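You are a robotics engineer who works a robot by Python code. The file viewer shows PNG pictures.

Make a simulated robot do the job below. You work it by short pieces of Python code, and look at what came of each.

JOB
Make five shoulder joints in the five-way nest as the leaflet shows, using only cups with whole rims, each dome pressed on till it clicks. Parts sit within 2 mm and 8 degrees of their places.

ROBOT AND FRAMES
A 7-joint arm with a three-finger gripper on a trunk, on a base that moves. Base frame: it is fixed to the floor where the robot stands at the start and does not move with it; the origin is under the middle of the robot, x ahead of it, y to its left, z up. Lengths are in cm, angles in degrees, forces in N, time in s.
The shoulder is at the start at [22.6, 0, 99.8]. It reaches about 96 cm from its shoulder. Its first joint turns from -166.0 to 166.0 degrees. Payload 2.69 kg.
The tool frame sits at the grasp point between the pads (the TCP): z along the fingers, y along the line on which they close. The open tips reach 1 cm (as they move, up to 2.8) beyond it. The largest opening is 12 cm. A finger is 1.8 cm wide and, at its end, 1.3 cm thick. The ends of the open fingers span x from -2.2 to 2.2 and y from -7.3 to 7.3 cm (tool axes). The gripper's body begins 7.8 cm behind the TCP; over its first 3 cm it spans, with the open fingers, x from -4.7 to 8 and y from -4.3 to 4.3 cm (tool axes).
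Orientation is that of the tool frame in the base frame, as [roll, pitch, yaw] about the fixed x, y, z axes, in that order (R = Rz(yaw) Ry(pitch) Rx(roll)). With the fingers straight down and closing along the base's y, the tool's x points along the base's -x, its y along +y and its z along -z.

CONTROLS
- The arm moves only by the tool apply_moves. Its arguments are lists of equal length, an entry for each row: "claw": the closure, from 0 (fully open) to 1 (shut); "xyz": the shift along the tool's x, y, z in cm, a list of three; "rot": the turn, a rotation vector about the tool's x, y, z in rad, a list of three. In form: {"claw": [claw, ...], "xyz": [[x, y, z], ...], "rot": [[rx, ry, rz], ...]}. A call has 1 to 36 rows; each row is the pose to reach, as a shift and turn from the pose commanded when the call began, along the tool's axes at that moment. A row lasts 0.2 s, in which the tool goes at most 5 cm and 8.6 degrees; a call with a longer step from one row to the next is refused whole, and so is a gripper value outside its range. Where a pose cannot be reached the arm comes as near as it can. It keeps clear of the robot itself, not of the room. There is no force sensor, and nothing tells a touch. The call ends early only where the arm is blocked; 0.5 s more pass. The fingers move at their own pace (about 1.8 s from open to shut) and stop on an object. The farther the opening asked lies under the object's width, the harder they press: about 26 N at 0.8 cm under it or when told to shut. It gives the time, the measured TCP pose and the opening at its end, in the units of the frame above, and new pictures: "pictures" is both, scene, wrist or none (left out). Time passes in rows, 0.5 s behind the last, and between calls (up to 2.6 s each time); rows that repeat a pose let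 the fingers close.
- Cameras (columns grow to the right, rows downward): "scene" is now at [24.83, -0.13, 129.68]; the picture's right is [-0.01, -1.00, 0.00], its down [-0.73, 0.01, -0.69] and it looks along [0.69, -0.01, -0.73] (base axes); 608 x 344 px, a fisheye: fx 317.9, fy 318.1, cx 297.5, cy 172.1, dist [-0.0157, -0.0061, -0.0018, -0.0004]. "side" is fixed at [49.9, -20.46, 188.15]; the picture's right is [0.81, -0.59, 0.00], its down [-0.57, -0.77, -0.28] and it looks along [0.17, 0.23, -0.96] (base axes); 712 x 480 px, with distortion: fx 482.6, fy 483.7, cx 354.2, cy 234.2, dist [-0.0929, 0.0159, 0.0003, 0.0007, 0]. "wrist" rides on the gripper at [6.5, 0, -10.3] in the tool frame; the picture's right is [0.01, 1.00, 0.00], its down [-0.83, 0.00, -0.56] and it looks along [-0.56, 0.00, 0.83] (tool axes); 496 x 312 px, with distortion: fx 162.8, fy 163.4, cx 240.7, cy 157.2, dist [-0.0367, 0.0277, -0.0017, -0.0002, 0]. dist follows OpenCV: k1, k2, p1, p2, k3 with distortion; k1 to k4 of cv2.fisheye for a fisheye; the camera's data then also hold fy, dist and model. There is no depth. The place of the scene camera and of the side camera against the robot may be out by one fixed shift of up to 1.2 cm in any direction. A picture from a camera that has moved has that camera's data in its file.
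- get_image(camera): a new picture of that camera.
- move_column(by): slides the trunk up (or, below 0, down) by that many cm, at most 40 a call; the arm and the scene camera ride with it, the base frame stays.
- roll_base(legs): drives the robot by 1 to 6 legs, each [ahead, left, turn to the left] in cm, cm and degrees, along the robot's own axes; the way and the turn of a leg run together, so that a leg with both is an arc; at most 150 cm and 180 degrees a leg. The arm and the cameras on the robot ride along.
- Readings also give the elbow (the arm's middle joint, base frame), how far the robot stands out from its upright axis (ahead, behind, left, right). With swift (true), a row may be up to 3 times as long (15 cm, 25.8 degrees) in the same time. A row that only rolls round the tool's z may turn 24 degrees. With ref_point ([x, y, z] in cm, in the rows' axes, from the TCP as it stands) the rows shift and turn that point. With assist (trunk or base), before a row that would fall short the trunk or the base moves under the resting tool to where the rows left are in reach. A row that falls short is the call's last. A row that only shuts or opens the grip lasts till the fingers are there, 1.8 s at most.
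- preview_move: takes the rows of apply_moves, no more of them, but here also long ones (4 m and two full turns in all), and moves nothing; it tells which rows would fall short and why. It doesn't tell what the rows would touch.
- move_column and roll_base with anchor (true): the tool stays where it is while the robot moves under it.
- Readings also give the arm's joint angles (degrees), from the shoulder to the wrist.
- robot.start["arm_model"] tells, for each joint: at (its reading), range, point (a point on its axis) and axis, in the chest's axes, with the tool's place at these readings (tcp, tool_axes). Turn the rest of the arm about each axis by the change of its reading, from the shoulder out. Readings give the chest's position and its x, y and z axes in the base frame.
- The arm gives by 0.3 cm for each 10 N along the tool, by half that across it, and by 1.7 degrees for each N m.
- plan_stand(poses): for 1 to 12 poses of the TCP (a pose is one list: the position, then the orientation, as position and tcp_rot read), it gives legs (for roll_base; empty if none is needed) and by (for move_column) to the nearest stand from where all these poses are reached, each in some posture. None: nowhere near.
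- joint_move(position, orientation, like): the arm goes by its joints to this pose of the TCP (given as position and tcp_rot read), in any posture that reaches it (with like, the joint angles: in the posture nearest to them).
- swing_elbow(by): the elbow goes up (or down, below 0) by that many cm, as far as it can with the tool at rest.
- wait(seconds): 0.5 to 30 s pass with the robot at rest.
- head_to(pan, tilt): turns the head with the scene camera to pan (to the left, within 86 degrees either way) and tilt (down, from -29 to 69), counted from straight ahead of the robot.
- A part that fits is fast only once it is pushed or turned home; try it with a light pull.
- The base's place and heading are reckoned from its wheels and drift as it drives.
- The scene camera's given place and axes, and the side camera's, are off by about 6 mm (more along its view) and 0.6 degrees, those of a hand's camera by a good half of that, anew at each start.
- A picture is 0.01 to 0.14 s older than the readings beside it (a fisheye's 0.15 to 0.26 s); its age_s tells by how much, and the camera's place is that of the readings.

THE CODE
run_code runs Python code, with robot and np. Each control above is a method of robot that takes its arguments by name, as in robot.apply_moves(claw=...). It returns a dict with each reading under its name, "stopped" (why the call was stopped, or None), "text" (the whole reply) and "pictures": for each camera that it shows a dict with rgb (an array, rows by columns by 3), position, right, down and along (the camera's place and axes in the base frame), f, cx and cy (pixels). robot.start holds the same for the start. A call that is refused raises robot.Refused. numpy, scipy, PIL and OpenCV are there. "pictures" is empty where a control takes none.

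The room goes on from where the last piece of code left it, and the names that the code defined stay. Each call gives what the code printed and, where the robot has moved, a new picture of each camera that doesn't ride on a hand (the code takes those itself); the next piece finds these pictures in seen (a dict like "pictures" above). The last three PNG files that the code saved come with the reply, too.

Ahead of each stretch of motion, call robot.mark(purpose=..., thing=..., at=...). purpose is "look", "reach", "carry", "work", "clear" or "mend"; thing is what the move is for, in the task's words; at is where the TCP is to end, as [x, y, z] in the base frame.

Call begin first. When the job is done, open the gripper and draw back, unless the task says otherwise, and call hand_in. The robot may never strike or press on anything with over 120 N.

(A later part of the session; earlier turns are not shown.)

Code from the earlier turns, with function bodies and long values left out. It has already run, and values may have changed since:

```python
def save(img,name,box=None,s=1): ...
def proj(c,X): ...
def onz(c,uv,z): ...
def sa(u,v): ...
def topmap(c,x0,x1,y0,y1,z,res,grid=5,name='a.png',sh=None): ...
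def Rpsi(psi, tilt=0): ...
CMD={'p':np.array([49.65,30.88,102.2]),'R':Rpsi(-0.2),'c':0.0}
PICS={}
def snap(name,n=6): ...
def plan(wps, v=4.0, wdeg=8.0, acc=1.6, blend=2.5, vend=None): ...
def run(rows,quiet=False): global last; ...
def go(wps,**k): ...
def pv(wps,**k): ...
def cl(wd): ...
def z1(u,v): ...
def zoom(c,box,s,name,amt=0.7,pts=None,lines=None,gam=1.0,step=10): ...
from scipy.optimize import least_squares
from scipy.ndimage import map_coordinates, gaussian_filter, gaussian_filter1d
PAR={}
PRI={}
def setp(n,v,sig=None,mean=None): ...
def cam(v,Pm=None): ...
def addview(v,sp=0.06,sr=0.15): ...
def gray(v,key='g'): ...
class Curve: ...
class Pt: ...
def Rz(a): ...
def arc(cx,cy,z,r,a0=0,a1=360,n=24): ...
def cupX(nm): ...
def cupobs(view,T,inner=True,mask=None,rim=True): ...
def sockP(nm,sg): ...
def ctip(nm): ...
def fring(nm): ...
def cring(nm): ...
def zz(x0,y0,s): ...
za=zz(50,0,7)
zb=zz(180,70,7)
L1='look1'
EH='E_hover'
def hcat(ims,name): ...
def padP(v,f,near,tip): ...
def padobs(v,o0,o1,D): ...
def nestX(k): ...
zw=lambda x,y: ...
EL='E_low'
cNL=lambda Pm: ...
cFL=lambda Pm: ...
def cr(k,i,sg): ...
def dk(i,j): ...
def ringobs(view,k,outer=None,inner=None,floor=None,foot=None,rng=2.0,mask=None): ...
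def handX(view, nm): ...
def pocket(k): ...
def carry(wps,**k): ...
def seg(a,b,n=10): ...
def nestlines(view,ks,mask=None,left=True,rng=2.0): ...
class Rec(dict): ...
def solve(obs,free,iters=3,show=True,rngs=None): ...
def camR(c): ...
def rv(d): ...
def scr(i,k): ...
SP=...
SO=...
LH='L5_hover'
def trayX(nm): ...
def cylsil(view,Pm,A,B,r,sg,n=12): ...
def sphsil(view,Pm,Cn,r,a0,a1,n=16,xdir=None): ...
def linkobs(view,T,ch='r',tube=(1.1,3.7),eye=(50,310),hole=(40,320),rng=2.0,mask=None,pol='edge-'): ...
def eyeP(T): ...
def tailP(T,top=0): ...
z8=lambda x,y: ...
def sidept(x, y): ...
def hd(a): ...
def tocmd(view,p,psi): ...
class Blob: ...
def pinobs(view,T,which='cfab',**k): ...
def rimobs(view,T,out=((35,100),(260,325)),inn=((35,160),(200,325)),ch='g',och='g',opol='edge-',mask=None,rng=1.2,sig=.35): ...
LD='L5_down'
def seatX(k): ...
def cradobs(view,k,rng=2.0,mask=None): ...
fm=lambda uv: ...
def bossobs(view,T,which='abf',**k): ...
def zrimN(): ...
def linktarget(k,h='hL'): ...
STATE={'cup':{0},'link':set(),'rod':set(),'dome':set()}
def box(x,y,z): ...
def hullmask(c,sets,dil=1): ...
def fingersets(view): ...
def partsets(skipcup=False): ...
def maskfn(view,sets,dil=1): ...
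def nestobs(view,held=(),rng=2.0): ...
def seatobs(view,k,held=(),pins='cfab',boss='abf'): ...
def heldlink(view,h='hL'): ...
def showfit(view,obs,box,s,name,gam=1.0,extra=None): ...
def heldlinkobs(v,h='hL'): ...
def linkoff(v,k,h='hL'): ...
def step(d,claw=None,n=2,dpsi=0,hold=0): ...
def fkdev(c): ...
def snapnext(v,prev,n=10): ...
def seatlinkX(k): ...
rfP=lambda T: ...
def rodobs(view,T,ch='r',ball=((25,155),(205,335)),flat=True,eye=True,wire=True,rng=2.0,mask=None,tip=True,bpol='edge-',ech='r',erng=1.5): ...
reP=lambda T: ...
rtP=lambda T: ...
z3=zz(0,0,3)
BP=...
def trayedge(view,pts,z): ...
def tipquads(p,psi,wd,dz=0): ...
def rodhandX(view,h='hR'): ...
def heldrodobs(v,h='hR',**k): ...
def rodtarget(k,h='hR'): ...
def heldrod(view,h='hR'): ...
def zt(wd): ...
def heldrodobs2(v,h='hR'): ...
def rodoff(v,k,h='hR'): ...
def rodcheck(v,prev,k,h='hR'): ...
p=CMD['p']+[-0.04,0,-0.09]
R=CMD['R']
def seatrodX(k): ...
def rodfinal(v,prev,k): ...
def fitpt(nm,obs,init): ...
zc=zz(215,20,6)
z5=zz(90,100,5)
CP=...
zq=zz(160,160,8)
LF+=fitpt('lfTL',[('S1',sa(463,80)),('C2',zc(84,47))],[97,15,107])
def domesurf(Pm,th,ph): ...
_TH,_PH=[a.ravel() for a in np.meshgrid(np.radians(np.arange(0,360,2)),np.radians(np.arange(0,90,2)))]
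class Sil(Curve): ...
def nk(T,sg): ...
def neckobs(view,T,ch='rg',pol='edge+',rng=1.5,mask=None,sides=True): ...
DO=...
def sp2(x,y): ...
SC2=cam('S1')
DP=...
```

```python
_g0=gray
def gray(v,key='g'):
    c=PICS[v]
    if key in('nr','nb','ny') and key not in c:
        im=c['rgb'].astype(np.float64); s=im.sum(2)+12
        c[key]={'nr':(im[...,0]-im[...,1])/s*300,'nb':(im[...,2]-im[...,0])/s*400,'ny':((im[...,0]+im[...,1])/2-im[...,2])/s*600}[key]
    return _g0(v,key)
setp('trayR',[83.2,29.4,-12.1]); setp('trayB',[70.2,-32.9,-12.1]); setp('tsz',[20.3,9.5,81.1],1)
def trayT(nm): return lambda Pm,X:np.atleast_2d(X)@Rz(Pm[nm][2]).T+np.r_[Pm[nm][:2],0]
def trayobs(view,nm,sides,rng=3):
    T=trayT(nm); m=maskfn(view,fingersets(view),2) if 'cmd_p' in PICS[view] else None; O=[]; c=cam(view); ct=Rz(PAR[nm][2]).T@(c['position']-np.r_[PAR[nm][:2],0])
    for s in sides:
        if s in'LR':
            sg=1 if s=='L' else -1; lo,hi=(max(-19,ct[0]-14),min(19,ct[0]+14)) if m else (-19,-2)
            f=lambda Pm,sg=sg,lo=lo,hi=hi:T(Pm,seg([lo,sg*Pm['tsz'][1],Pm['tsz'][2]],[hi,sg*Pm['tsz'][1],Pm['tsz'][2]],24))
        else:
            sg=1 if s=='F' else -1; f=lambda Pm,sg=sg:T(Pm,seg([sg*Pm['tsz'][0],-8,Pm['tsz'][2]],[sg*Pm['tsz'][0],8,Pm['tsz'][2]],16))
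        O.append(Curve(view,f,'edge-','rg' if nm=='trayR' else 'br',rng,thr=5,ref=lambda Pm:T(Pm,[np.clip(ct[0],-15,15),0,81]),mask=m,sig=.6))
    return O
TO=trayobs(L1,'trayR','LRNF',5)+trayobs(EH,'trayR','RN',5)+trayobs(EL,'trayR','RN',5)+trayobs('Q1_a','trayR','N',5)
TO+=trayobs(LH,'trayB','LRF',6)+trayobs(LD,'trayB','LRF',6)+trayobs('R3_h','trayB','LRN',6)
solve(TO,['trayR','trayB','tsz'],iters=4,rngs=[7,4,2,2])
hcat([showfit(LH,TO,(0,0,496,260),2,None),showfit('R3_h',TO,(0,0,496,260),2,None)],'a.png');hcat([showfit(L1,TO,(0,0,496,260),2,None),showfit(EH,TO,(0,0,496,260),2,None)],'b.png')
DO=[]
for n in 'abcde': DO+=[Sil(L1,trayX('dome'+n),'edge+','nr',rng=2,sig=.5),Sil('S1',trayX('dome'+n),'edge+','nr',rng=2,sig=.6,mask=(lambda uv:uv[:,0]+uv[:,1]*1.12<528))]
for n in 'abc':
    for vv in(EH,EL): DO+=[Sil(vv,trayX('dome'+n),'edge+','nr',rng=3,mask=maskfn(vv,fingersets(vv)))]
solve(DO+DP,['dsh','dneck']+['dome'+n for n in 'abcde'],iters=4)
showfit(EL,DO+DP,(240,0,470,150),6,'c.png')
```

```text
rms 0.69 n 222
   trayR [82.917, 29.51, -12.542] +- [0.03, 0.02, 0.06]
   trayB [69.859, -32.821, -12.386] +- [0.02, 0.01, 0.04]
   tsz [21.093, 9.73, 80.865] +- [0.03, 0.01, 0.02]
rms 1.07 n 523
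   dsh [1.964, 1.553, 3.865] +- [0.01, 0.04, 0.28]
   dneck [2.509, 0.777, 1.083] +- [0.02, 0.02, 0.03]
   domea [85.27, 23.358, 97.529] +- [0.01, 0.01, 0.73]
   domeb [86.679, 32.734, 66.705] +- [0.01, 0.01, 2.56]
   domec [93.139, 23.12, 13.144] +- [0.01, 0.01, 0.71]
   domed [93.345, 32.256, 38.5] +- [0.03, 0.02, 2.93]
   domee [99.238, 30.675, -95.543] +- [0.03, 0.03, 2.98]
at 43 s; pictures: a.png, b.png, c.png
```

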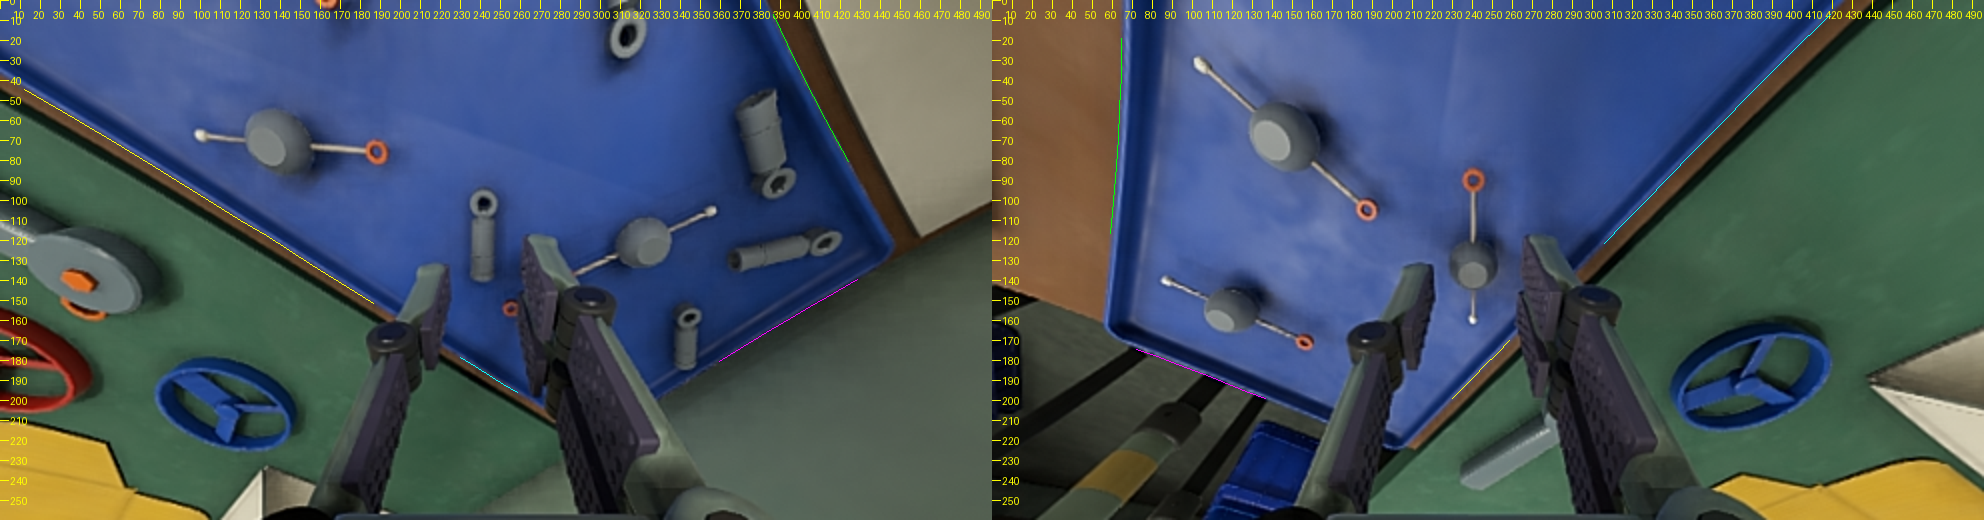

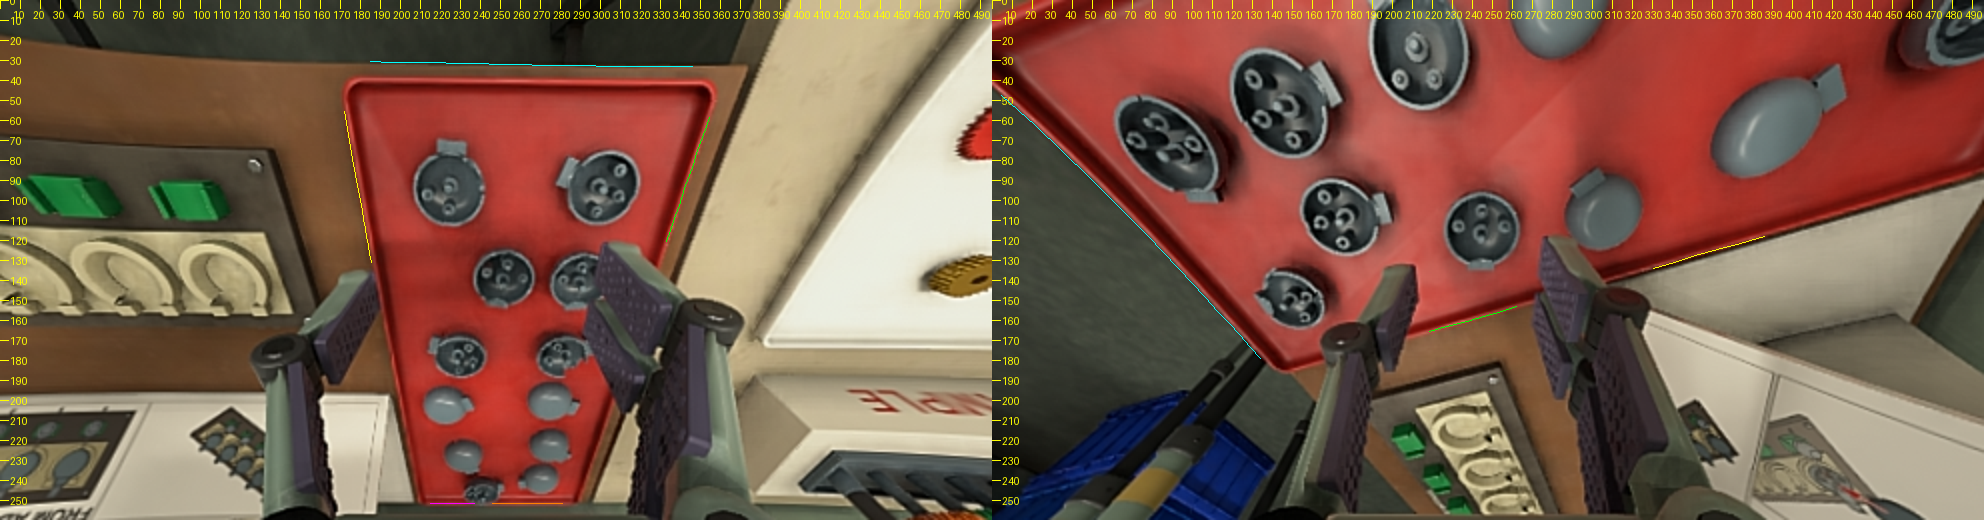

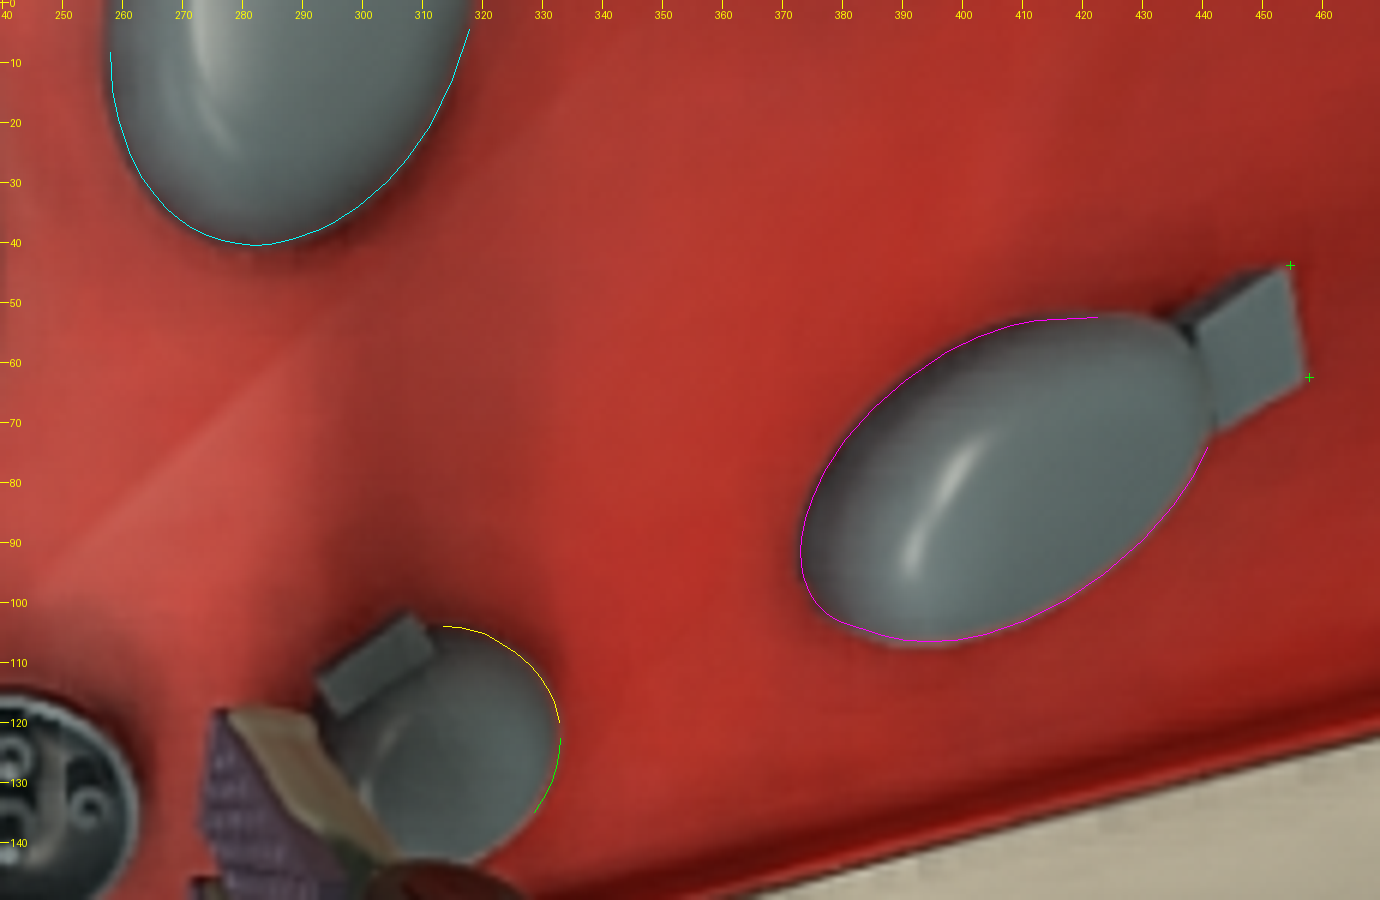

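```python
PAR['trayR'][:]=[83.6,29.4,-12.2]; PAR['tsz'][:]=[20.9,9.7,81.0]
TO=trayobs(L1,'trayR','LRNF',3)+trayobs(EH,'trayR','R',3)+trayobs(EL,'trayR','R',3)
TO+=trayobs(LH,'trayB','LRF',3)+trayobs(LD,'trayB','LRF',3)+trayobs('R3_h','trayB','LRN',3)
solve(TO,['trayR','trayB','tsz'],iters=4,rngs=[3,3,2,2])
FG=cupobs(EL,cupX('cupF'),inner=False)[:0]
OF=[Curve(vv,lambda Pm:cupX('cupF')(Pm,arc(0,0,0,1.9,40,230,24)),rng=4) for vv in(EH,EL)]+[Curve(L1,lambda Pm:cupX('cupF')(Pm,arc(0,0,0,1.9,40,230,24)),rng=2)]
PAR['cupF'][:]=[80.8,34.0,92]; PRI['cupF']=(PAR['cupF'].copy(),np.array([1,1,.1])); solve(OF,['cupF'])
PAR['cupG'][:]=[99.2,23.9,92]; PAR['cupA'][:]=[67.15,28.7,170]
LEFT={'cupA','cupB','cupC','cupD','cupF','cupG','domea','domeb','domec','domed','domee','L1','L2','L3','L4','R1','R2','R4','R5'}
def outline(nm):
    if nm[:3] in('cup','dom'): X=np.r_[arc(0,0,0,2.0,n=72),seg([1.8,.78,0],[2.65,.78,0],4),seg([2.65,.78,0],[2.65,-.78,0],6),seg([1.8,-.78,0],[2.65,-.78,0],4)]
    elif nm[0]=='L': X=np.r_[arc(0,0,0,.63),seg([.5,.58,0],[3.88,.58,0],15),seg([.5,-.58,0],[3.88,-.58,0],15),seg([3.88,.58,0],[3.88,-.58,0],5)]
    else: X=np.r_[arc(0,0,0,1.2),arc(3.9,0,0,.48,n=12),seg([-3.4,0,0],[3.5,0,0],30)]
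    return trayX(nm)(PAR,X)
def walls(nm,inset=.45):
    hx,hy=PAR['tsz'][:2]-inset; return trayT(nm)(PAR,np.r_[seg([-hx,hy,0],[hx,hy,0],200),seg([-hx,-hy,0],[hx,-hy,0],200),seg([hx,-hy,0],[hx,hy,0],100),seg([-hx,-hy,0],[-hx,hy,0],100)])
def boxdist(X,lo,hi):
    lo=np.array(lo,float);hi=np.array(hi,float); d=np.maximum(lo-X,X-hi); return (np.linalg.norm(np.maximum(d,0),axis=1)+np.minimum(d.max(1),0)).min()
def fingerclear(p,psi,wd,X,thick=1.5,inner=None):
    Y=((X-np.r_[p[:2],0])@Rpsi(psi))[:,:2]; h=wd/2; i=h if inner is None else inner/2
    return min(boxdist(Y,[-.9,-h-thick],[.9,-i]),boxdist(Y,[.4,i],[2.2,h+thick]),boxdist(Y,[-2.2,i],[-.4,h+thick]))
def leafpts():
    a,b,c,d=[PAR[k] for k in('lfBL','lfBR','lfTR','lfTL')]; s,t=[x.ravel()[:,None] for x in np.meshgrid(np.linspace(0,1,85),np.linspace(0,1,61))]
    return (a*(1-s)+b*s)*(1-t)+(d*(1-s)+c*s)*t
LEAF=leafpts()
def bodyclear(p,R):
    Y=(LEAF-p)@R
    return min(boxdist(Y,[-4.7,-4.4,-17],[4.7,4.4,-7.8]),boxdist(Y,[4,-2.5,-14],[9,2.5,-7.8]),boxdist(Y,[-2.3,-5,-7.8],[2.3,5,-1.0]),np.linalg.norm(Y-[0,0,-23.5],axis=1).min()-5.5)
def options(nm,wd,left=None,rng=range(-50,51,10),z=83.2,close=4.0):
    left=LEFT if left is None else left
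    X=np.vstack([outline(n) for n in left if n!=nm]); Wl=walls('trayR'); own=outline(nm)[72:]
    for base in(0,-180):
        s=''
        for a in rng:
            psi=PAR[nm][2]+base+a; p=np.r_[PAR[nm][:2],z]
            s+=' %d:[%.1f %.1f %.1f %.1f]'%(psi,fingerclear(p,psi,wd,X),fingerclear(p,psi,wd,Wl,1.4),fingerclear(p,psi,close,own),bodyclear(p,Rpsi(psi)))
        print(nm,s)
for n in 'abcde': options('dome'+n,4.7,rng=range(-40,41,10))
for n in 'BCDG': options('cup'+n,4.7,z=84.05,rng=range(-40,41,10))
```

```text
rms 0.72 n 175
   trayR [83.597, 29.347, -12.511] +- [0.06, 0.02, 0.06]
   trayB [69.917, -32.829, -12.365] +- [0.02, 0.01, 0.04]
   tsz [20.759, 9.633, 81.008] +- [0.06, 0.03, 0.04]
rms 0.47 n 72
   cupF [80.803, 34.115, 91.999] +- [0.01, 0.0, 0.1]
domea  57:[2.3 1.6 -0.3 1.1] 67:[2.0 1.9 -0.0 1.5] 77:[1.9 1.5 0.4 0.9] 87:[2.0 0.9 0.8 1.1] 97:[1.9 0.4 1.2 0.1] 107:[2.0 -0.0 1.2 -0.5] 117:[2.2 -0.3 0.8 -1.1] 127:[2.7 -0.4 0.5 -1.1] 137:[3.2 -0.5 0.2 -1.2]
domea  -122:[1.4 0.4 0.2 1.1] -112:[1.6 0.9 0.5 1.5] -102:[1.9 1.5 0.8 0.9] -92:[2.0 1.9 1.2 1.1] -82:[1.9 1.6 1.2 1.7] -72:[1.6 1.0 0.8 2.2] -62:[1.4 0.6 0.4 2.2] -52:[1.6 0.3 -0.0 1.8] -42:[2.0 0.1 -0.3 1.3]
domeb  26:[0.4 0.9 -0.3 9.1] 36:[-0.1 1.1 -0.0 9.4] 46:[-0.3 1.4 0.4 9.0] 56:[-0.2 1.8 0.8 7.8] 66:[0.1 2.3 1.2 6.8] 76:[0.2 3.0 1.2 6.2] 86:[0.1 3.4 0.8 6.2] 96:[-0.2 3.1 0.5 6.5] 106:[-0.3 2.6 0.2 6.3]
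domeb  -153:[1.5 1.7 0.2 9.1] -143:[0.9 2.1 0.5 9.4] -133:[0.4 2.5 0.8 9.0] -123:[0.2 3.0 1.2 9.0] -113:[0.1 3.5 1.2 9.2] -103:[0.2 3.0 0.8 9.8] -93:[0.1 2.4 0.4 10.4] -83:[0.2 1.9 -0.0 10.7] -73:[0.4 1.5 -0.3 10.4]
domec  -26:[0.9 1.3 -0.3 1.1] -16:[1.4 1.4 -0.0 1.6] -6:[1.8 1.4 0.4 1.4] 3:[2.3 1.3 0.8 1.1] 13:[2.9 1.4 1.2 0.4] 23:[2.7 1.6 1.2 0.1] 33:[2.3 1.9 0.8 0.1] 43:[1.8 2.3 0.5 -0.6] 53:[1.4 2.8 0.2 -1.2]
domec  -206:[2.2 1.0 0.2 1.1] -196:[2.7 1.3 0.5 1.6] -186:[3.1 1.2 0.8 1.4] -176:[2.8 1.0 1.2 1.1] -166:[2.2 0.8 1.2 0.4] -156:[1.7 0.8 0.8 0.1] -146:[1.3 1.0 0.4 0.1] -136:[0.8 1.2 -0.0 0.1] -126:[0.1 1.6 -0.3 0.3]
domed  -1:[2.8 0.1 -0.3 10.1] 8:[2.3 -0.0 -0.0 9.8] 18:[1.6 -0.0 0.4 9.3] 28:[1.2 -0.0 0.8 8.5] 38:[0.8 0.2 1.2 7.3] 48:[0.4 0.5 1.2 6.4] 58:[0.2 0.9 0.8 6.1] 68:[0.2 1.5 0.5 6.1] 78:[0.2 2.1 0.2 6.4]
domed  -181:[1.8 0.4 0.2 10.1] -171:[1.4 0.4 0.5 9.8] -161:[0.9 0.6 0.8 9.3] -151:[0.3 0.8 1.2 9.0] -141:[-0.1 1.2 1.2 9.0] -131:[-0.2 1.6 0.8 9.1] -121:[0.0 2.2 0.4 9.5] -111:[0.2 2.4 -0.0 10.1] -101:[0.2 2.0 -0.3 10.7]
domee  -135:[0.2 1.0 -0.3 9.1] -125:[0.2 1.0 -0.0 9.6] -115:[0.2 1.2 0.4 9.7] -105:[0.3 1.5 0.8 9.7] -95:[0.2 1.3 1.2 9.7] -85:[0.2 1.1 1.2 9.3] -75:[0.6 0.8 0.8 8.9] -65:[1.1 0.5 0.5 8.7] -55:[1.7 0.3 0.2 8.9]
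domee  -315:[-0.2 0.6 0.2 6.2] -305:[-0.1 1.0 0.5 6.1] -295:[0.1 1.5 0.8 6.4] -285:[0.1 1.5 1.2 6.3] -275:[-0.1 1.5 1.2 6.1] -265:[-0.1 1.5 0.8 6.5] -255:[-0.2 1.6 0.4 7.4] -245:[-0.1 1.5 -0.0 8.6] -235:[0.4 1.1 -0.3 8.9]
cupB  -163:[0.8 1.0 -0.3 18.7] -153:[0.2 1.0 -0.0 18.9] -143:[-0.3 0.7 0.4 19.2] -133:[-0.4 0.4 0.8 19.0] -123:[-0.3 0.3 1.2 18.7] -113:[-0.0 0.3 1.2 18.7] -103:[0.1 0.4 0.8 18.9] -93:[-0.1 0.3 0.5 19.3] -83:[-0.4 0.3 0.2 19.8]
cupB  -343:[1.9 0.4 0.2 18.7] -333:[1.5 0.1 0.5 18.9] -323:[0.9 -0.1 0.8 19.2] -313:[0.3 -0.2 1.2 19.0] -303:[-0.0 -0.1 1.2 18.7] -293:[-0.0 0.1 0.8 18.7] -283:[0.0 0.4 0.4 18.9] -273:[-0.1 0.1 -0.0 19.3] -263:[0.1 -0.1 -0.3 18.4]
cupC  -61:[-0.4 5.2 -0.3 14.0] -51:[-0.7 4.8 -0.0 14.3] -41:[-0.6 4.6 0.4 14.1] -31:[-0.6 4.5 0.8 13.5] -21:[-0.7 4.5 1.2 12.8] -11:[-0.6 4.5 1.2 12.1] -1:[-0.7 4.5 0.8 11.6] 8:[-0.6 4.5 0.5 11.4] 18:[-0.7 4.6 0.2 11.3]
cupC  -241:[0.4 4.2 0.2 10.8] -231:[0.2 4.0 0.5 10.9] -221:[-0.3 4.0 0.8 11.1] -211:[-0.5 4.0 1.2 10.8] -201:[-0.7 4.3 1.2 10.9] -191:[-0.7 4.5 0.8 11.4] -181:[-0.6 4.2 0.4 11.6] -171:[-0.4 4.0 -0.0 11.4] -161:[-0.0 4.0 -0.3 11.3]
cupD  -48:[0.0 0.6 -0.3 17.0] -38:[-0.4 0.6 -0.0 16.2] -28:[-0.6 0.7 0.4 15.5] -18:[-0.7 1.0 0.8 15.0] -8:[-0.7 1.0 1.2 14.7] 1:[-0.6 0.8 1.2 14.5] 11:[-0.3 0.6 0.8 14.6] 21:[0.1 0.6 0.5 14.9] 31:[-0.1 0.7 0.2 14.9]
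cupD  -228:[-0.7 1.4 0.2 13.6] -218:[-0.6 1.2 0.5 13.5] -208:[-0.6 1.1 0.8 13.7] -198:[-0.6 1.1 1.2 14.4] -188:[-0.7 1.1 1.2 14.7] -178:[-0.6 1.1 0.8 14.5] -168:[-0.6 1.2 0.4 14.6] -158:[-0.7 1.3 -0.0 14.9] -148:[-0.5 1.6 -0.3 14.9]
cupG  52:[-0.4 0.1 -0.3 0.5] 62:[-0.6 0.1 -0.0 0.3] 72:[-0.7 0.1 0.4 0.7] 82:[-0.7 0.1 0.8 2.0] 92:[-0.4 0.1 1.2 2.8] 102:[-0.4 0.1 1.2 2.4] 112:[-0.6 0.3 0.8 2.5] 122:[-0.7 0.6 0.5 3.0] 132:[-0.7 1.0 0.2 3.1]
cupG  -128:[0.9 -0.3 0.2 3.1] -118:[0.3 -0.2 0.5 3.1] -108:[-0.2 -0.0 0.8 3.1] -98:[-0.4 -0.0 1.2 3.1] -88:[-0.4 -0.2 1.2 2.8] -78:[-0.4 -0.3 0.8 2.4] -68:[-0.4 -0.3 0.4 2.5] -58:[0.1 -0.2 -0.0 3.0] -48:[0.4 0.0 -0.3 3.1]
at 43 s; pictures: none, as the robot has not moved
```

```python
def edgepts(v,starts,direction,rng=12):
    im=gray(v,'r'); out=[]
    for u,w_ in starts:
        ds=np.arange(-rng,rng,.2); pr=map_coordinates(im,[w_+ds*direction[1],u+ds*direction[0]],order=1); g_=abs(gaussian_filter1d(pr,5,order=1)); i=g_.argmax(); out.append((u+ds[i]*direction[0],w_+ds[i]*direction[1]))
    return np.array(out)
es=edgepts('S1',[(412,5),(425,25),(440,50),(570,285),(600,340),(640,410)],(1,0)); ec=edgepts('C2',[(150,45),(180,45),(210,45),(460,72),(490,76),(530,84)],(0,1),8)
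print(es,ec)
def fwall(x):
    n=hd(x[0]); r=[]
    for v,e in(('S1',es),('C2',ec)): r+=list(onz(cam(v),e,x[2])[:,:2]@n[:2]-x[1])
    return r
s=least_squares(fwall,[-12,108,95],loss='soft_l1',f_scale=.3); print(s.x,np.round(s.fun,2)); WALL=s.x.copy()
print('table back edge dist',hd(WALL[0])@[105.8,35,0],' G',hd(WALL[0])@np.r_[PAR['cupG'][:2],0],' e',hd(WALL[0])@np.r_[PAR['domee'][:2],0])
SH=np.array([34.1,2.97,99.8])
def elbow(p,R,ez):
    Wp=p+R@[0,0,-23.5]; d=Wp-SH; D=np.linalg.norm(d); u=d/D; r=np.sqrt(max(36.25**2-D*D/4,0)); M=SH+d/2
    e1=np.cross(u,[0,0,1.]); e1/=np.linalg.norm(e1); e2=np.cross(e1,u); s_=np.clip((ez-M[2])/(r*e2[2]+1e-9),-1,1)
    return M+r*(np.sqrt(1-s_*s_)*e1+s_*e2),Wp
def armclear(p,R,ez):
    E_,Wp=elbow(np.asarray(p,float),R,ez); d=Wp-E_; t=np.clip((LEAF-E_)@d/(d@d),0,1); return round(float(np.linalg.norm(LEAF-E_-t[:,None]*d,axis=1).min()-4.3),1),round(float(np.linalg.norm(LEAF-E_,axis=1).min()-7.5),1)
for p,psi in(([78,26,89],-190),([90,26,88],-190),([93.1,23.1,86.3],-190),([93.1,23.1,83.1],-190),([99.2,23.9,84],-88),([99.2,23.9,88],-88),([85.3,23.4,83.1],-75)):
    print(p,round(bodyclear(np.array(p),Rpsi(psi)),1),[armclear(p,Rpsi(psi),ez) for ez in(102,106,110,114)])
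```

```text
[[412.2   5. ]
 [424.6  25. ]
 [440.   50. ]
 [576.4 285. ]
 [606.4 340. ]
 [644.4 410. ]] [[150.   45.4]
 [180.   44.8]
 [210.   44.6]
 [460.   71.6]
 [490.   79.4]
 [530.   83.4]]
[-12.11  98.42  99.97] [ 0.    0.03  0.07  0.02 -0.06 -0.04  0.23 -0.12 -0.2  -0.   -0.34  3.68]
table back edge dist 96.10271061590004  G 91.97829971672068  e 90.5945141264464
[78, 26, 89] 7.3 [(14.2, 11.0), (16.7, 13.5), (17.9, 16.3), (18.2, 19.6)]
[90, 26, 88] 3.6 [(8.5, 10.9), (8.9, 13.3), (9.2, 16.1), (9.6, 19.4)]
[93.1, 23.1, 86.3] 1.3 [(4.7, 10.9), (4.9, 13.3), (5.1, 16.1), (5.3, 19.4)]
[93.1, 23.1, 83.1] 1.4 [(3.3, 10.9), (3.6, 13.3), (3.8, 16.1), (4.0, 19.4)]
[99.2, 23.9, 84] 2.8 [(1.3, 11.5), (1.7, 13.9), (2.2, 17.0), (3.1, 21.4)]
[99.2, 23.9, 88] 2.8 [(2.9, 11.8), (3.2, 14.0), (3.7, 17.0), (4.4, 20.9)]
[85.3, 23.4, 83.1] 2.1 [(8.7, 11.1), (8.9, 13.5), (9.0, 16.3), (9.0, 19.4)]
at 43 s; pictures: none, as the robot has not moved
```

```python
def checkpath(rows):
    m=[min(bodyclear(p,R) for p,R,c in rows),min(armclear(p,R,105)[0] for p,R,c in rows)]; print('clear body/arm',np.round(m,1)); return min(m)
dc=PAR['domec']; p=CMD['p'].copy()
robot.mark(purpose='reach',thing='dome',at=[float(dc[0]),float(dc[1]),83.1])
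wps=[([p[0],p[1],89.2],CMD['R'],cl(3.2)),([78,25.5,89],Rpsi(-190),cl(4.8)),([91,25,87.8],Rpsi(-190),cl(4.8)),([dc[0],dc[1]+.1,85.6],Rpsi(-190),cl(4.8))]
rows=plan(wps,v=4.6,vend=.9); assert checkpath(rows)>1; pv(wps,v=4.6,vend=.9); run(rows)
v='Dc_h'; c=snap(v,12); addview(v,.15,.25); save(c['rgb'],'a.png',None,3)
```

```text
clear body/arm [1.4 4.6]
13 every row is in reach
t 46.0 n 13 cmd [93.14 23.22 85.6 ] err [-0.01  0.04  0.04] rerr [-0.02 -0.1  -0.1 ] w 4.84 
  q [16.0, 102.9, -93.6, 69.7, -76.7, 91.1, 63.2] elbow [68.95, -3.38, 107.33] chest [24.06, 2.97, 99.75]
at 46 s; pictures: scene, side, a.png
```

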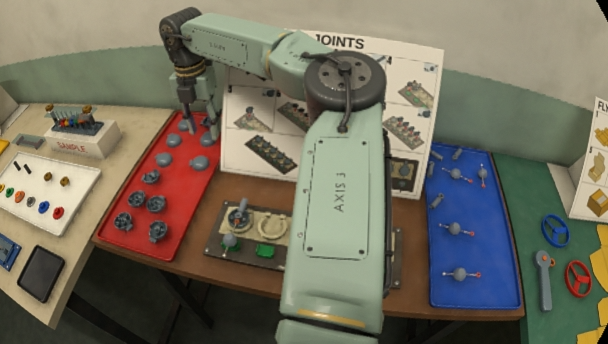

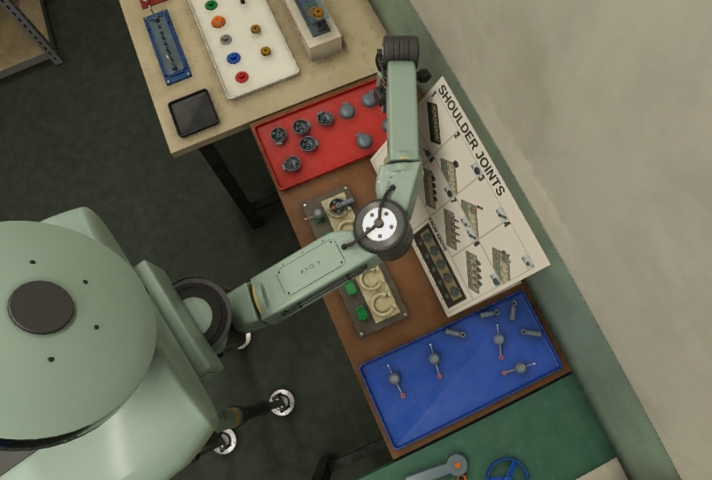

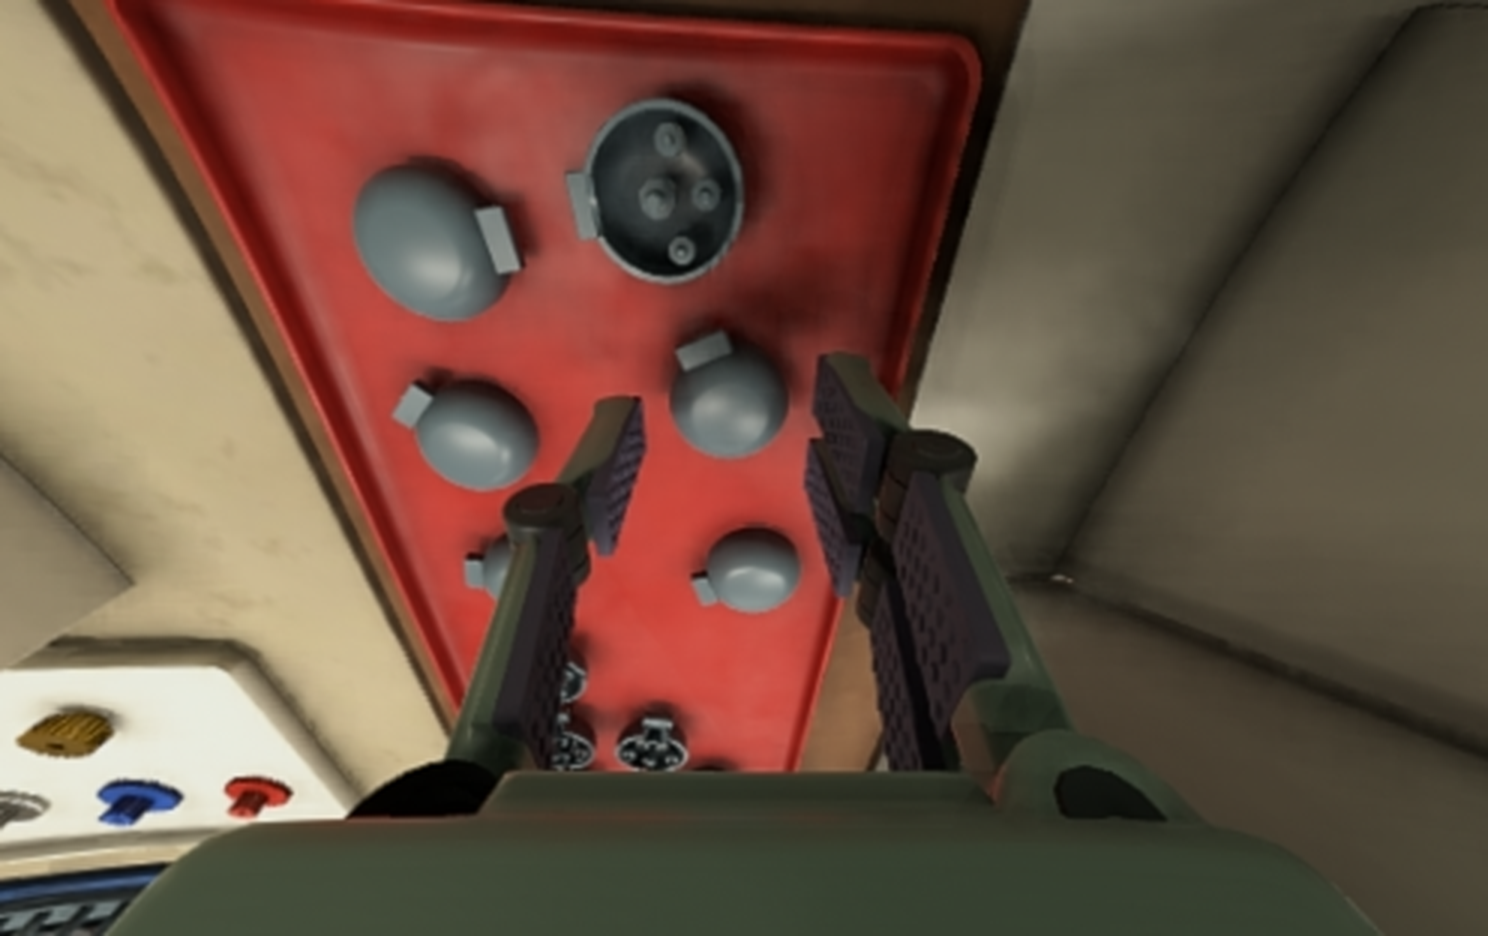

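```python
v='Dc_h'
zoom(PICS[v],(105,25,285,215),7,'b.png',gam=.8)
zv=zz(105,25,7)
GP=[Pt(v,sockP('G',1),z3(682,250)),Pt(v,sockP('G',-1),z3(670,138)),Pt(v,ctip('G'),z3(656,201)),Pt(v,fring('G'),z3(706,195))]
DP2=[Pt(v,nk(trayX('domec'),1),z3(676,349),.6),Pt(v,nk(trayX('domec'),-1),z3(723,331),.6),Pt(v,nk(trayX('domed'),1),z3(392,414),.6),Pt(v,nk(trayX('domed'),-1),z3(413,383),.6),
     Pt(v,nk(trayX('domee'),1),z3(501,206),.6),Pt(v,nk(trayX('domee'),-1),z3(521,270),.6)]
solve(GP,['cupG'])
GO=cupobs(v,cupX('cupG'))+cupobs(v,cupX('cupC'),inner=False)
m=maskfn(v,fingersets(v))
DO2=[Sil(v,trayX('dome'+n),'edge+','nr',rng=3,mask=m) for n in 'acde']
TO2=trayobs(v,'trayR','LRF',3)
solve(GP+GO+DO+DP+DO2+DP2+TO+TO2,['cupG','d_'+v,'dsh','dneck','trayR','trayB','tsz']+['dome'+n for n in 'abcde'],iters=4)
showfit(v,GP+GO+DO2+DP2,(105,25,285,215),7,'a.png',gam=.8)
```

```text
rms 0.41 n 8
   cupG [99.12, 23.816, 84.641] +- [0.02, 0.02, 1.07]
rms 1.14 n 1016
   cupG [99.486, 23.773, 85.342] +- [0.02, 0.01, 0.36]
   d_Dc_h [0.396, -0.065, -0.023, 0.004, 0.293, -0.054] +- [0.02, 0.02, 0.02, 0.12, 0.04, 0.04]
   dsh [1.943, 1.56, 3.846] +- [0.01, 0.04, 0.23]
   dneck [2.535, 0.777, 1.042] +- [0.01, 0.02, 0.03]
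   trayR [83.496, 29.449, -12.239] +- [0.05, 0.01, 0.04]
   trayB [69.906, -32.831, -12.411] +- [0.02, 0.01, 0.04]
   tsz [20.633, 9.598, 81.098] +- [0.05, 0.03, 0.04]
   domea [85.268, 23.356, 97.415] +- [0.01, 0.01, 0.75]
   domeb [86.668, 32.714, 65.754] +- [0.01, 0.01, 2.51]
   domec [93.136, 23.128, 12.117] +- [0.01, 0.01, 0.52]
   domed [93.227, 32.164, 33.267] +- [0.02, 0.01, 1.1]
   domee [99.299, 30.652, -91.971] +- [0.02, 0.01, 0.67]
at 46 s; pictures: b.png, a.png
```

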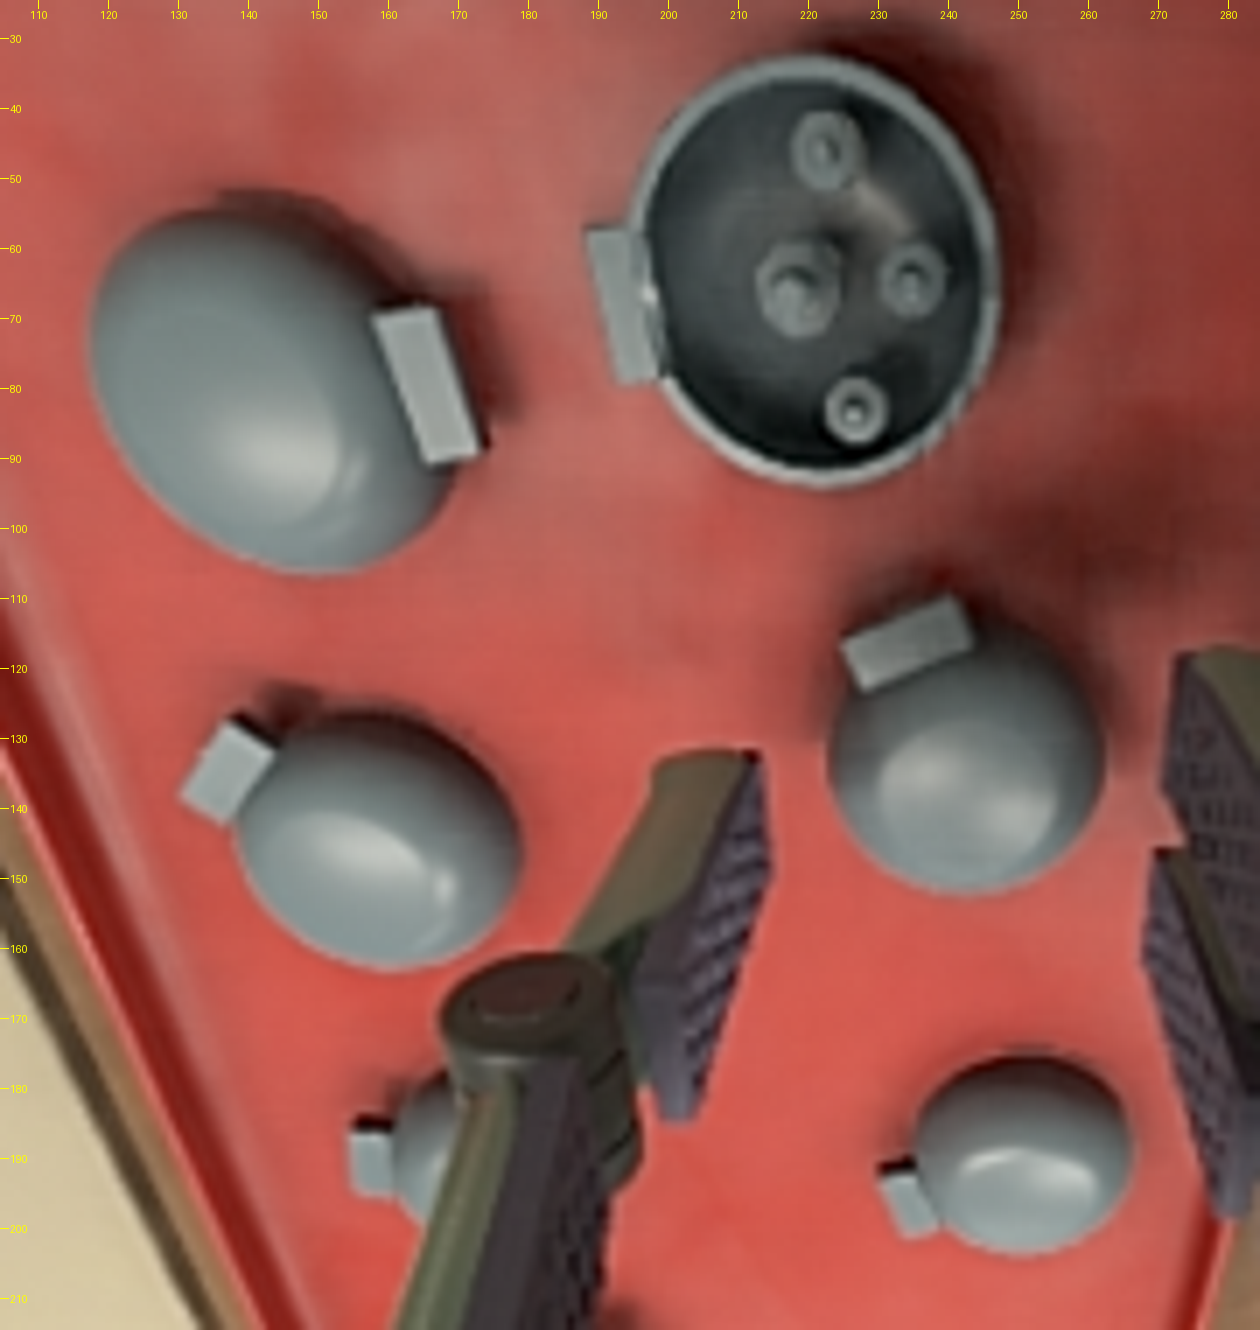

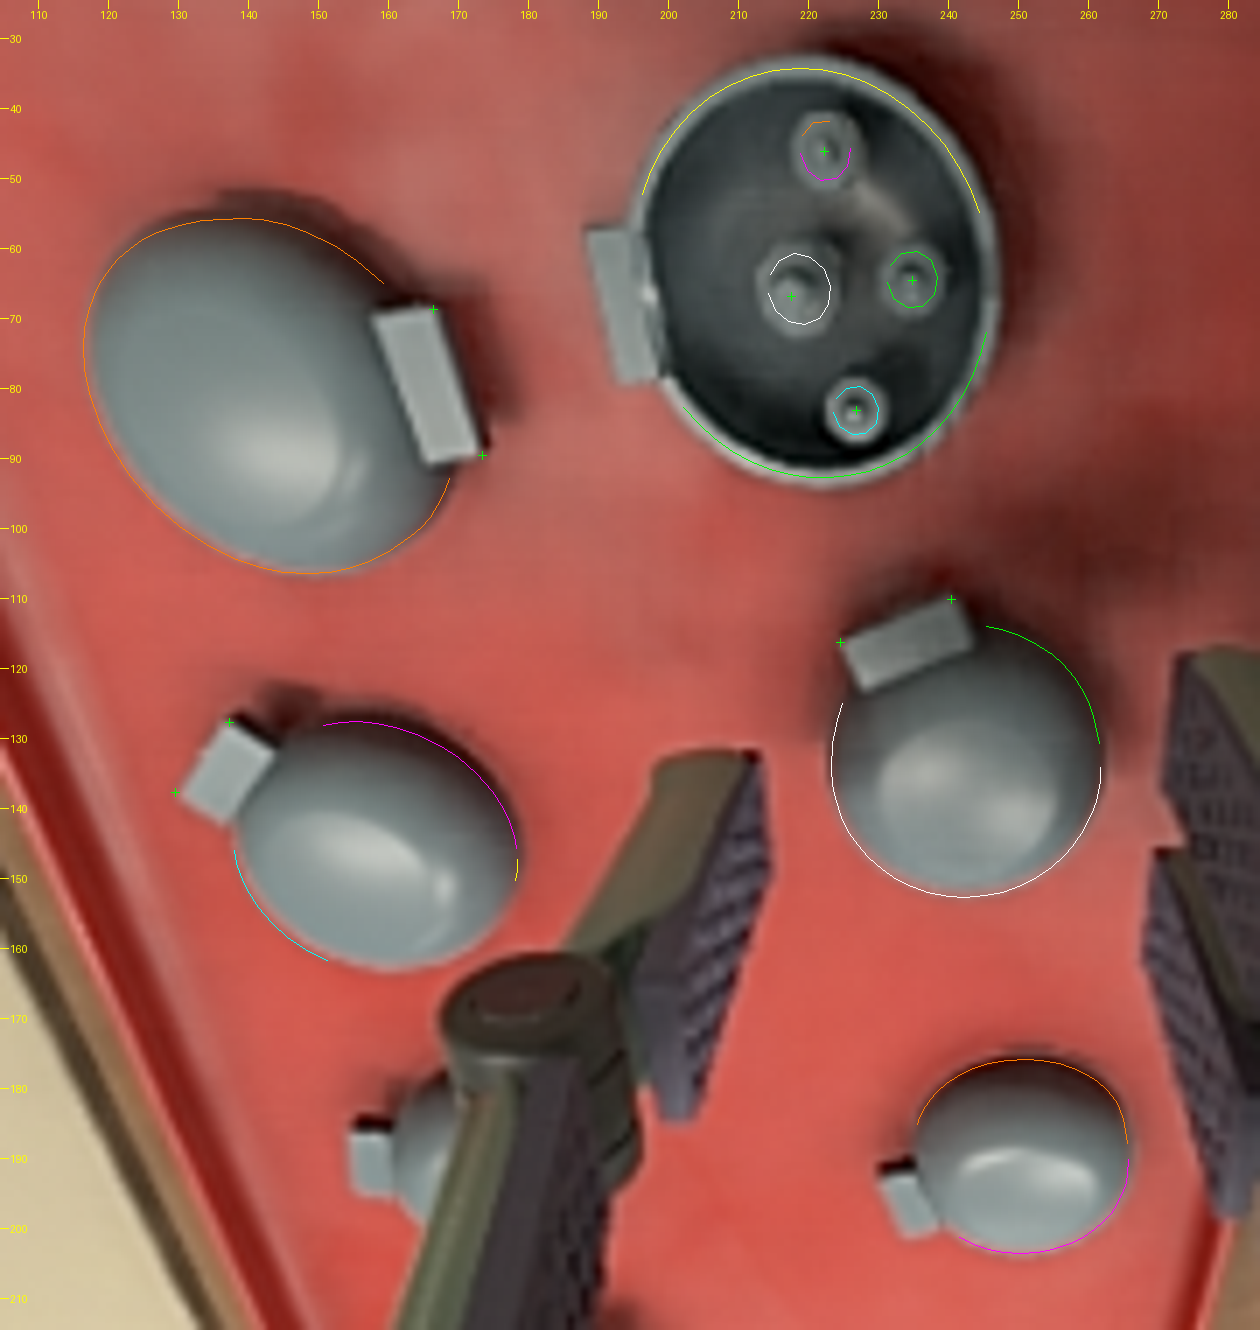

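```python
setp('cneck',[2.6,0.75,-0.55],.3); ze=zz(10,20,8)
def cnk(n,sg): return lambda Pm:cupX('cup'+n)(Pm,[Pm['cneck'][0],sg*Pm['cneck'][1],Pm['cneck'][2]])
CN=[Pt(EL,cnk('D',1),ze(1087,176)),Pt(EL,cnk('D',-1),ze(1201,368)),Pt(EL,cnk('B',-1),ze(510,803)),Pt(EL,cnk('B',1),ze(652,803)),Pt(L1,cnk('B',-1),z1(808,163)),Pt(L1,cnk('B',1),z1(748,291)),
 Pt(EH,cnk('D',1),za(802,210)),Pt(EH,cnk('D',-1),za(879,352)),Pt(EH,cnk('C',1),za(1020,675)),Pt(EH,cnk('C',-1),za(1051,778)),Pt(v,cnk('G',-1),zv(584,227)),Pt(v,cnk('G',1),zv(619,388))]
solve(CN,['cneck'])
DP2=[Pt(v,nk(trayX('domec'),1),zv(839,641),.35),Pt(v,nk(trayX('domec'),-1),zv(953,591),.35),Pt(v,nk(trayX('domed'),1),zv(177,798),.35),Pt(v,nk(trayX('domed'),-1),zv(228,715),.35),
     Pt(v,nk(trayX('domee'),1),zv(436,305),.35),Pt(v,nk(trayX('domee'),-1),zv(480,456),.35),Pt(v,nk(trayX('domeb'),1),zv(349,1193),.4),Pt(v,nk(trayX('domeb'),-1),zv(349,1131),.4),
     Pt(v,nk(trayX('domea'),1),zv(906,1241),.4),Pt(v,nk(trayX('domea'),-1),zv(881,1178),.4)]
zf_=zz(240,0,6)
DP3=[Pt(EL,nk(trayX('domec'),1),zf_(1288,264),.35),Pt(EL,nk(trayX('domec'),-1),zf_(1306,382),.35),Pt(EL,nk(trayX('domea'),1),zf_(314,682),.35),Pt(EL,nk(trayX('domea'),-1),zf_(413,611),.35)]
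setp('dsh',[2.005,1.6,2.6],[.003,.3,1.0])
DO=[]
for n in 'abcde': DO+=[Sil(L1,trayX('dome'+n),'edge-','g',rng=2,sig=.5,zmin=.45,thr=10)]
for n in 'abc':
    for vv in(EH,EL): DO+=[Sil(vv,trayX('dome'+n),'edge-','g',rng=2.5,mask=maskfn(vv,fingersets(vv)),zmin=.45,thr=6)]
DO2=[Sil(v,trayX('dome'+n),'edge-','g',rng=2.5,mask=m,zmin=.45,thr=6) for n in 'acde']
PRI['d_Dc_h']=(np.zeros(6),np.array([.12]*3+[.2]*3))
solve(GP+GO+CN+DO+DP[:2]+DP[2:4]+DP[6:10]+DO2+DP2+DP3+TO2,['cupG','cneck','d_'+v,'dsh','dneck']+['dome'+n for n in 'abcde'],iters=4)
showfit(v,GP+GO+DO2+DP2+CN,(105,25,285,215),7,'a.png',gam=.8,extra=[trayX('dome'+n)(PAR,arc(0,0,0,2.005,100,260,30)*[-1,1,1]@Rz(-10-PAR['dome'+n][2]).T) for n in 'acde'])
```

```text
rms 0.57 n 24
   cneck [2.477, 0.789, -0.654] +- [0.01, 0.01, 0.03]
rms 1.08 n 442
   cupG [99.266, 23.875, 85.575] +- [0.03, 0.02, 0.3]
   cneck [2.476, 0.79, -0.657] +- [0.01, 0.01, 0.03]
   d_Dc_h [0.168, 0.056, -0.029, -0.329, 0.157, -0.02] +- [0.03, 0.02, 0.02, 0.11, 0.05, 0.04]
   dsh [2.005, 1.603, 3.965] +- [0.0, 0.05, 0.28]
   dneck [2.503, 0.803, 1.171] +- [0.01, 0.01, 0.02]
   domea [85.215, 23.413, 97.5] +- [0.01, 0.01, 0.4]
   domeb [86.577, 32.754, 64.929] +- [0.02, 0.01, 1.07]
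   domec [93.04, 23.182, 12.801] +- [0.02, 0.01, 0.34]
   domed [93.155, 32.06, 35.588] +- [0.03, 0.02, 0.77]
   domee [99.104, 30.612, -92.038] +- [0.03, 0.01, 0.45]
at 46 s; pictures: a.png
```

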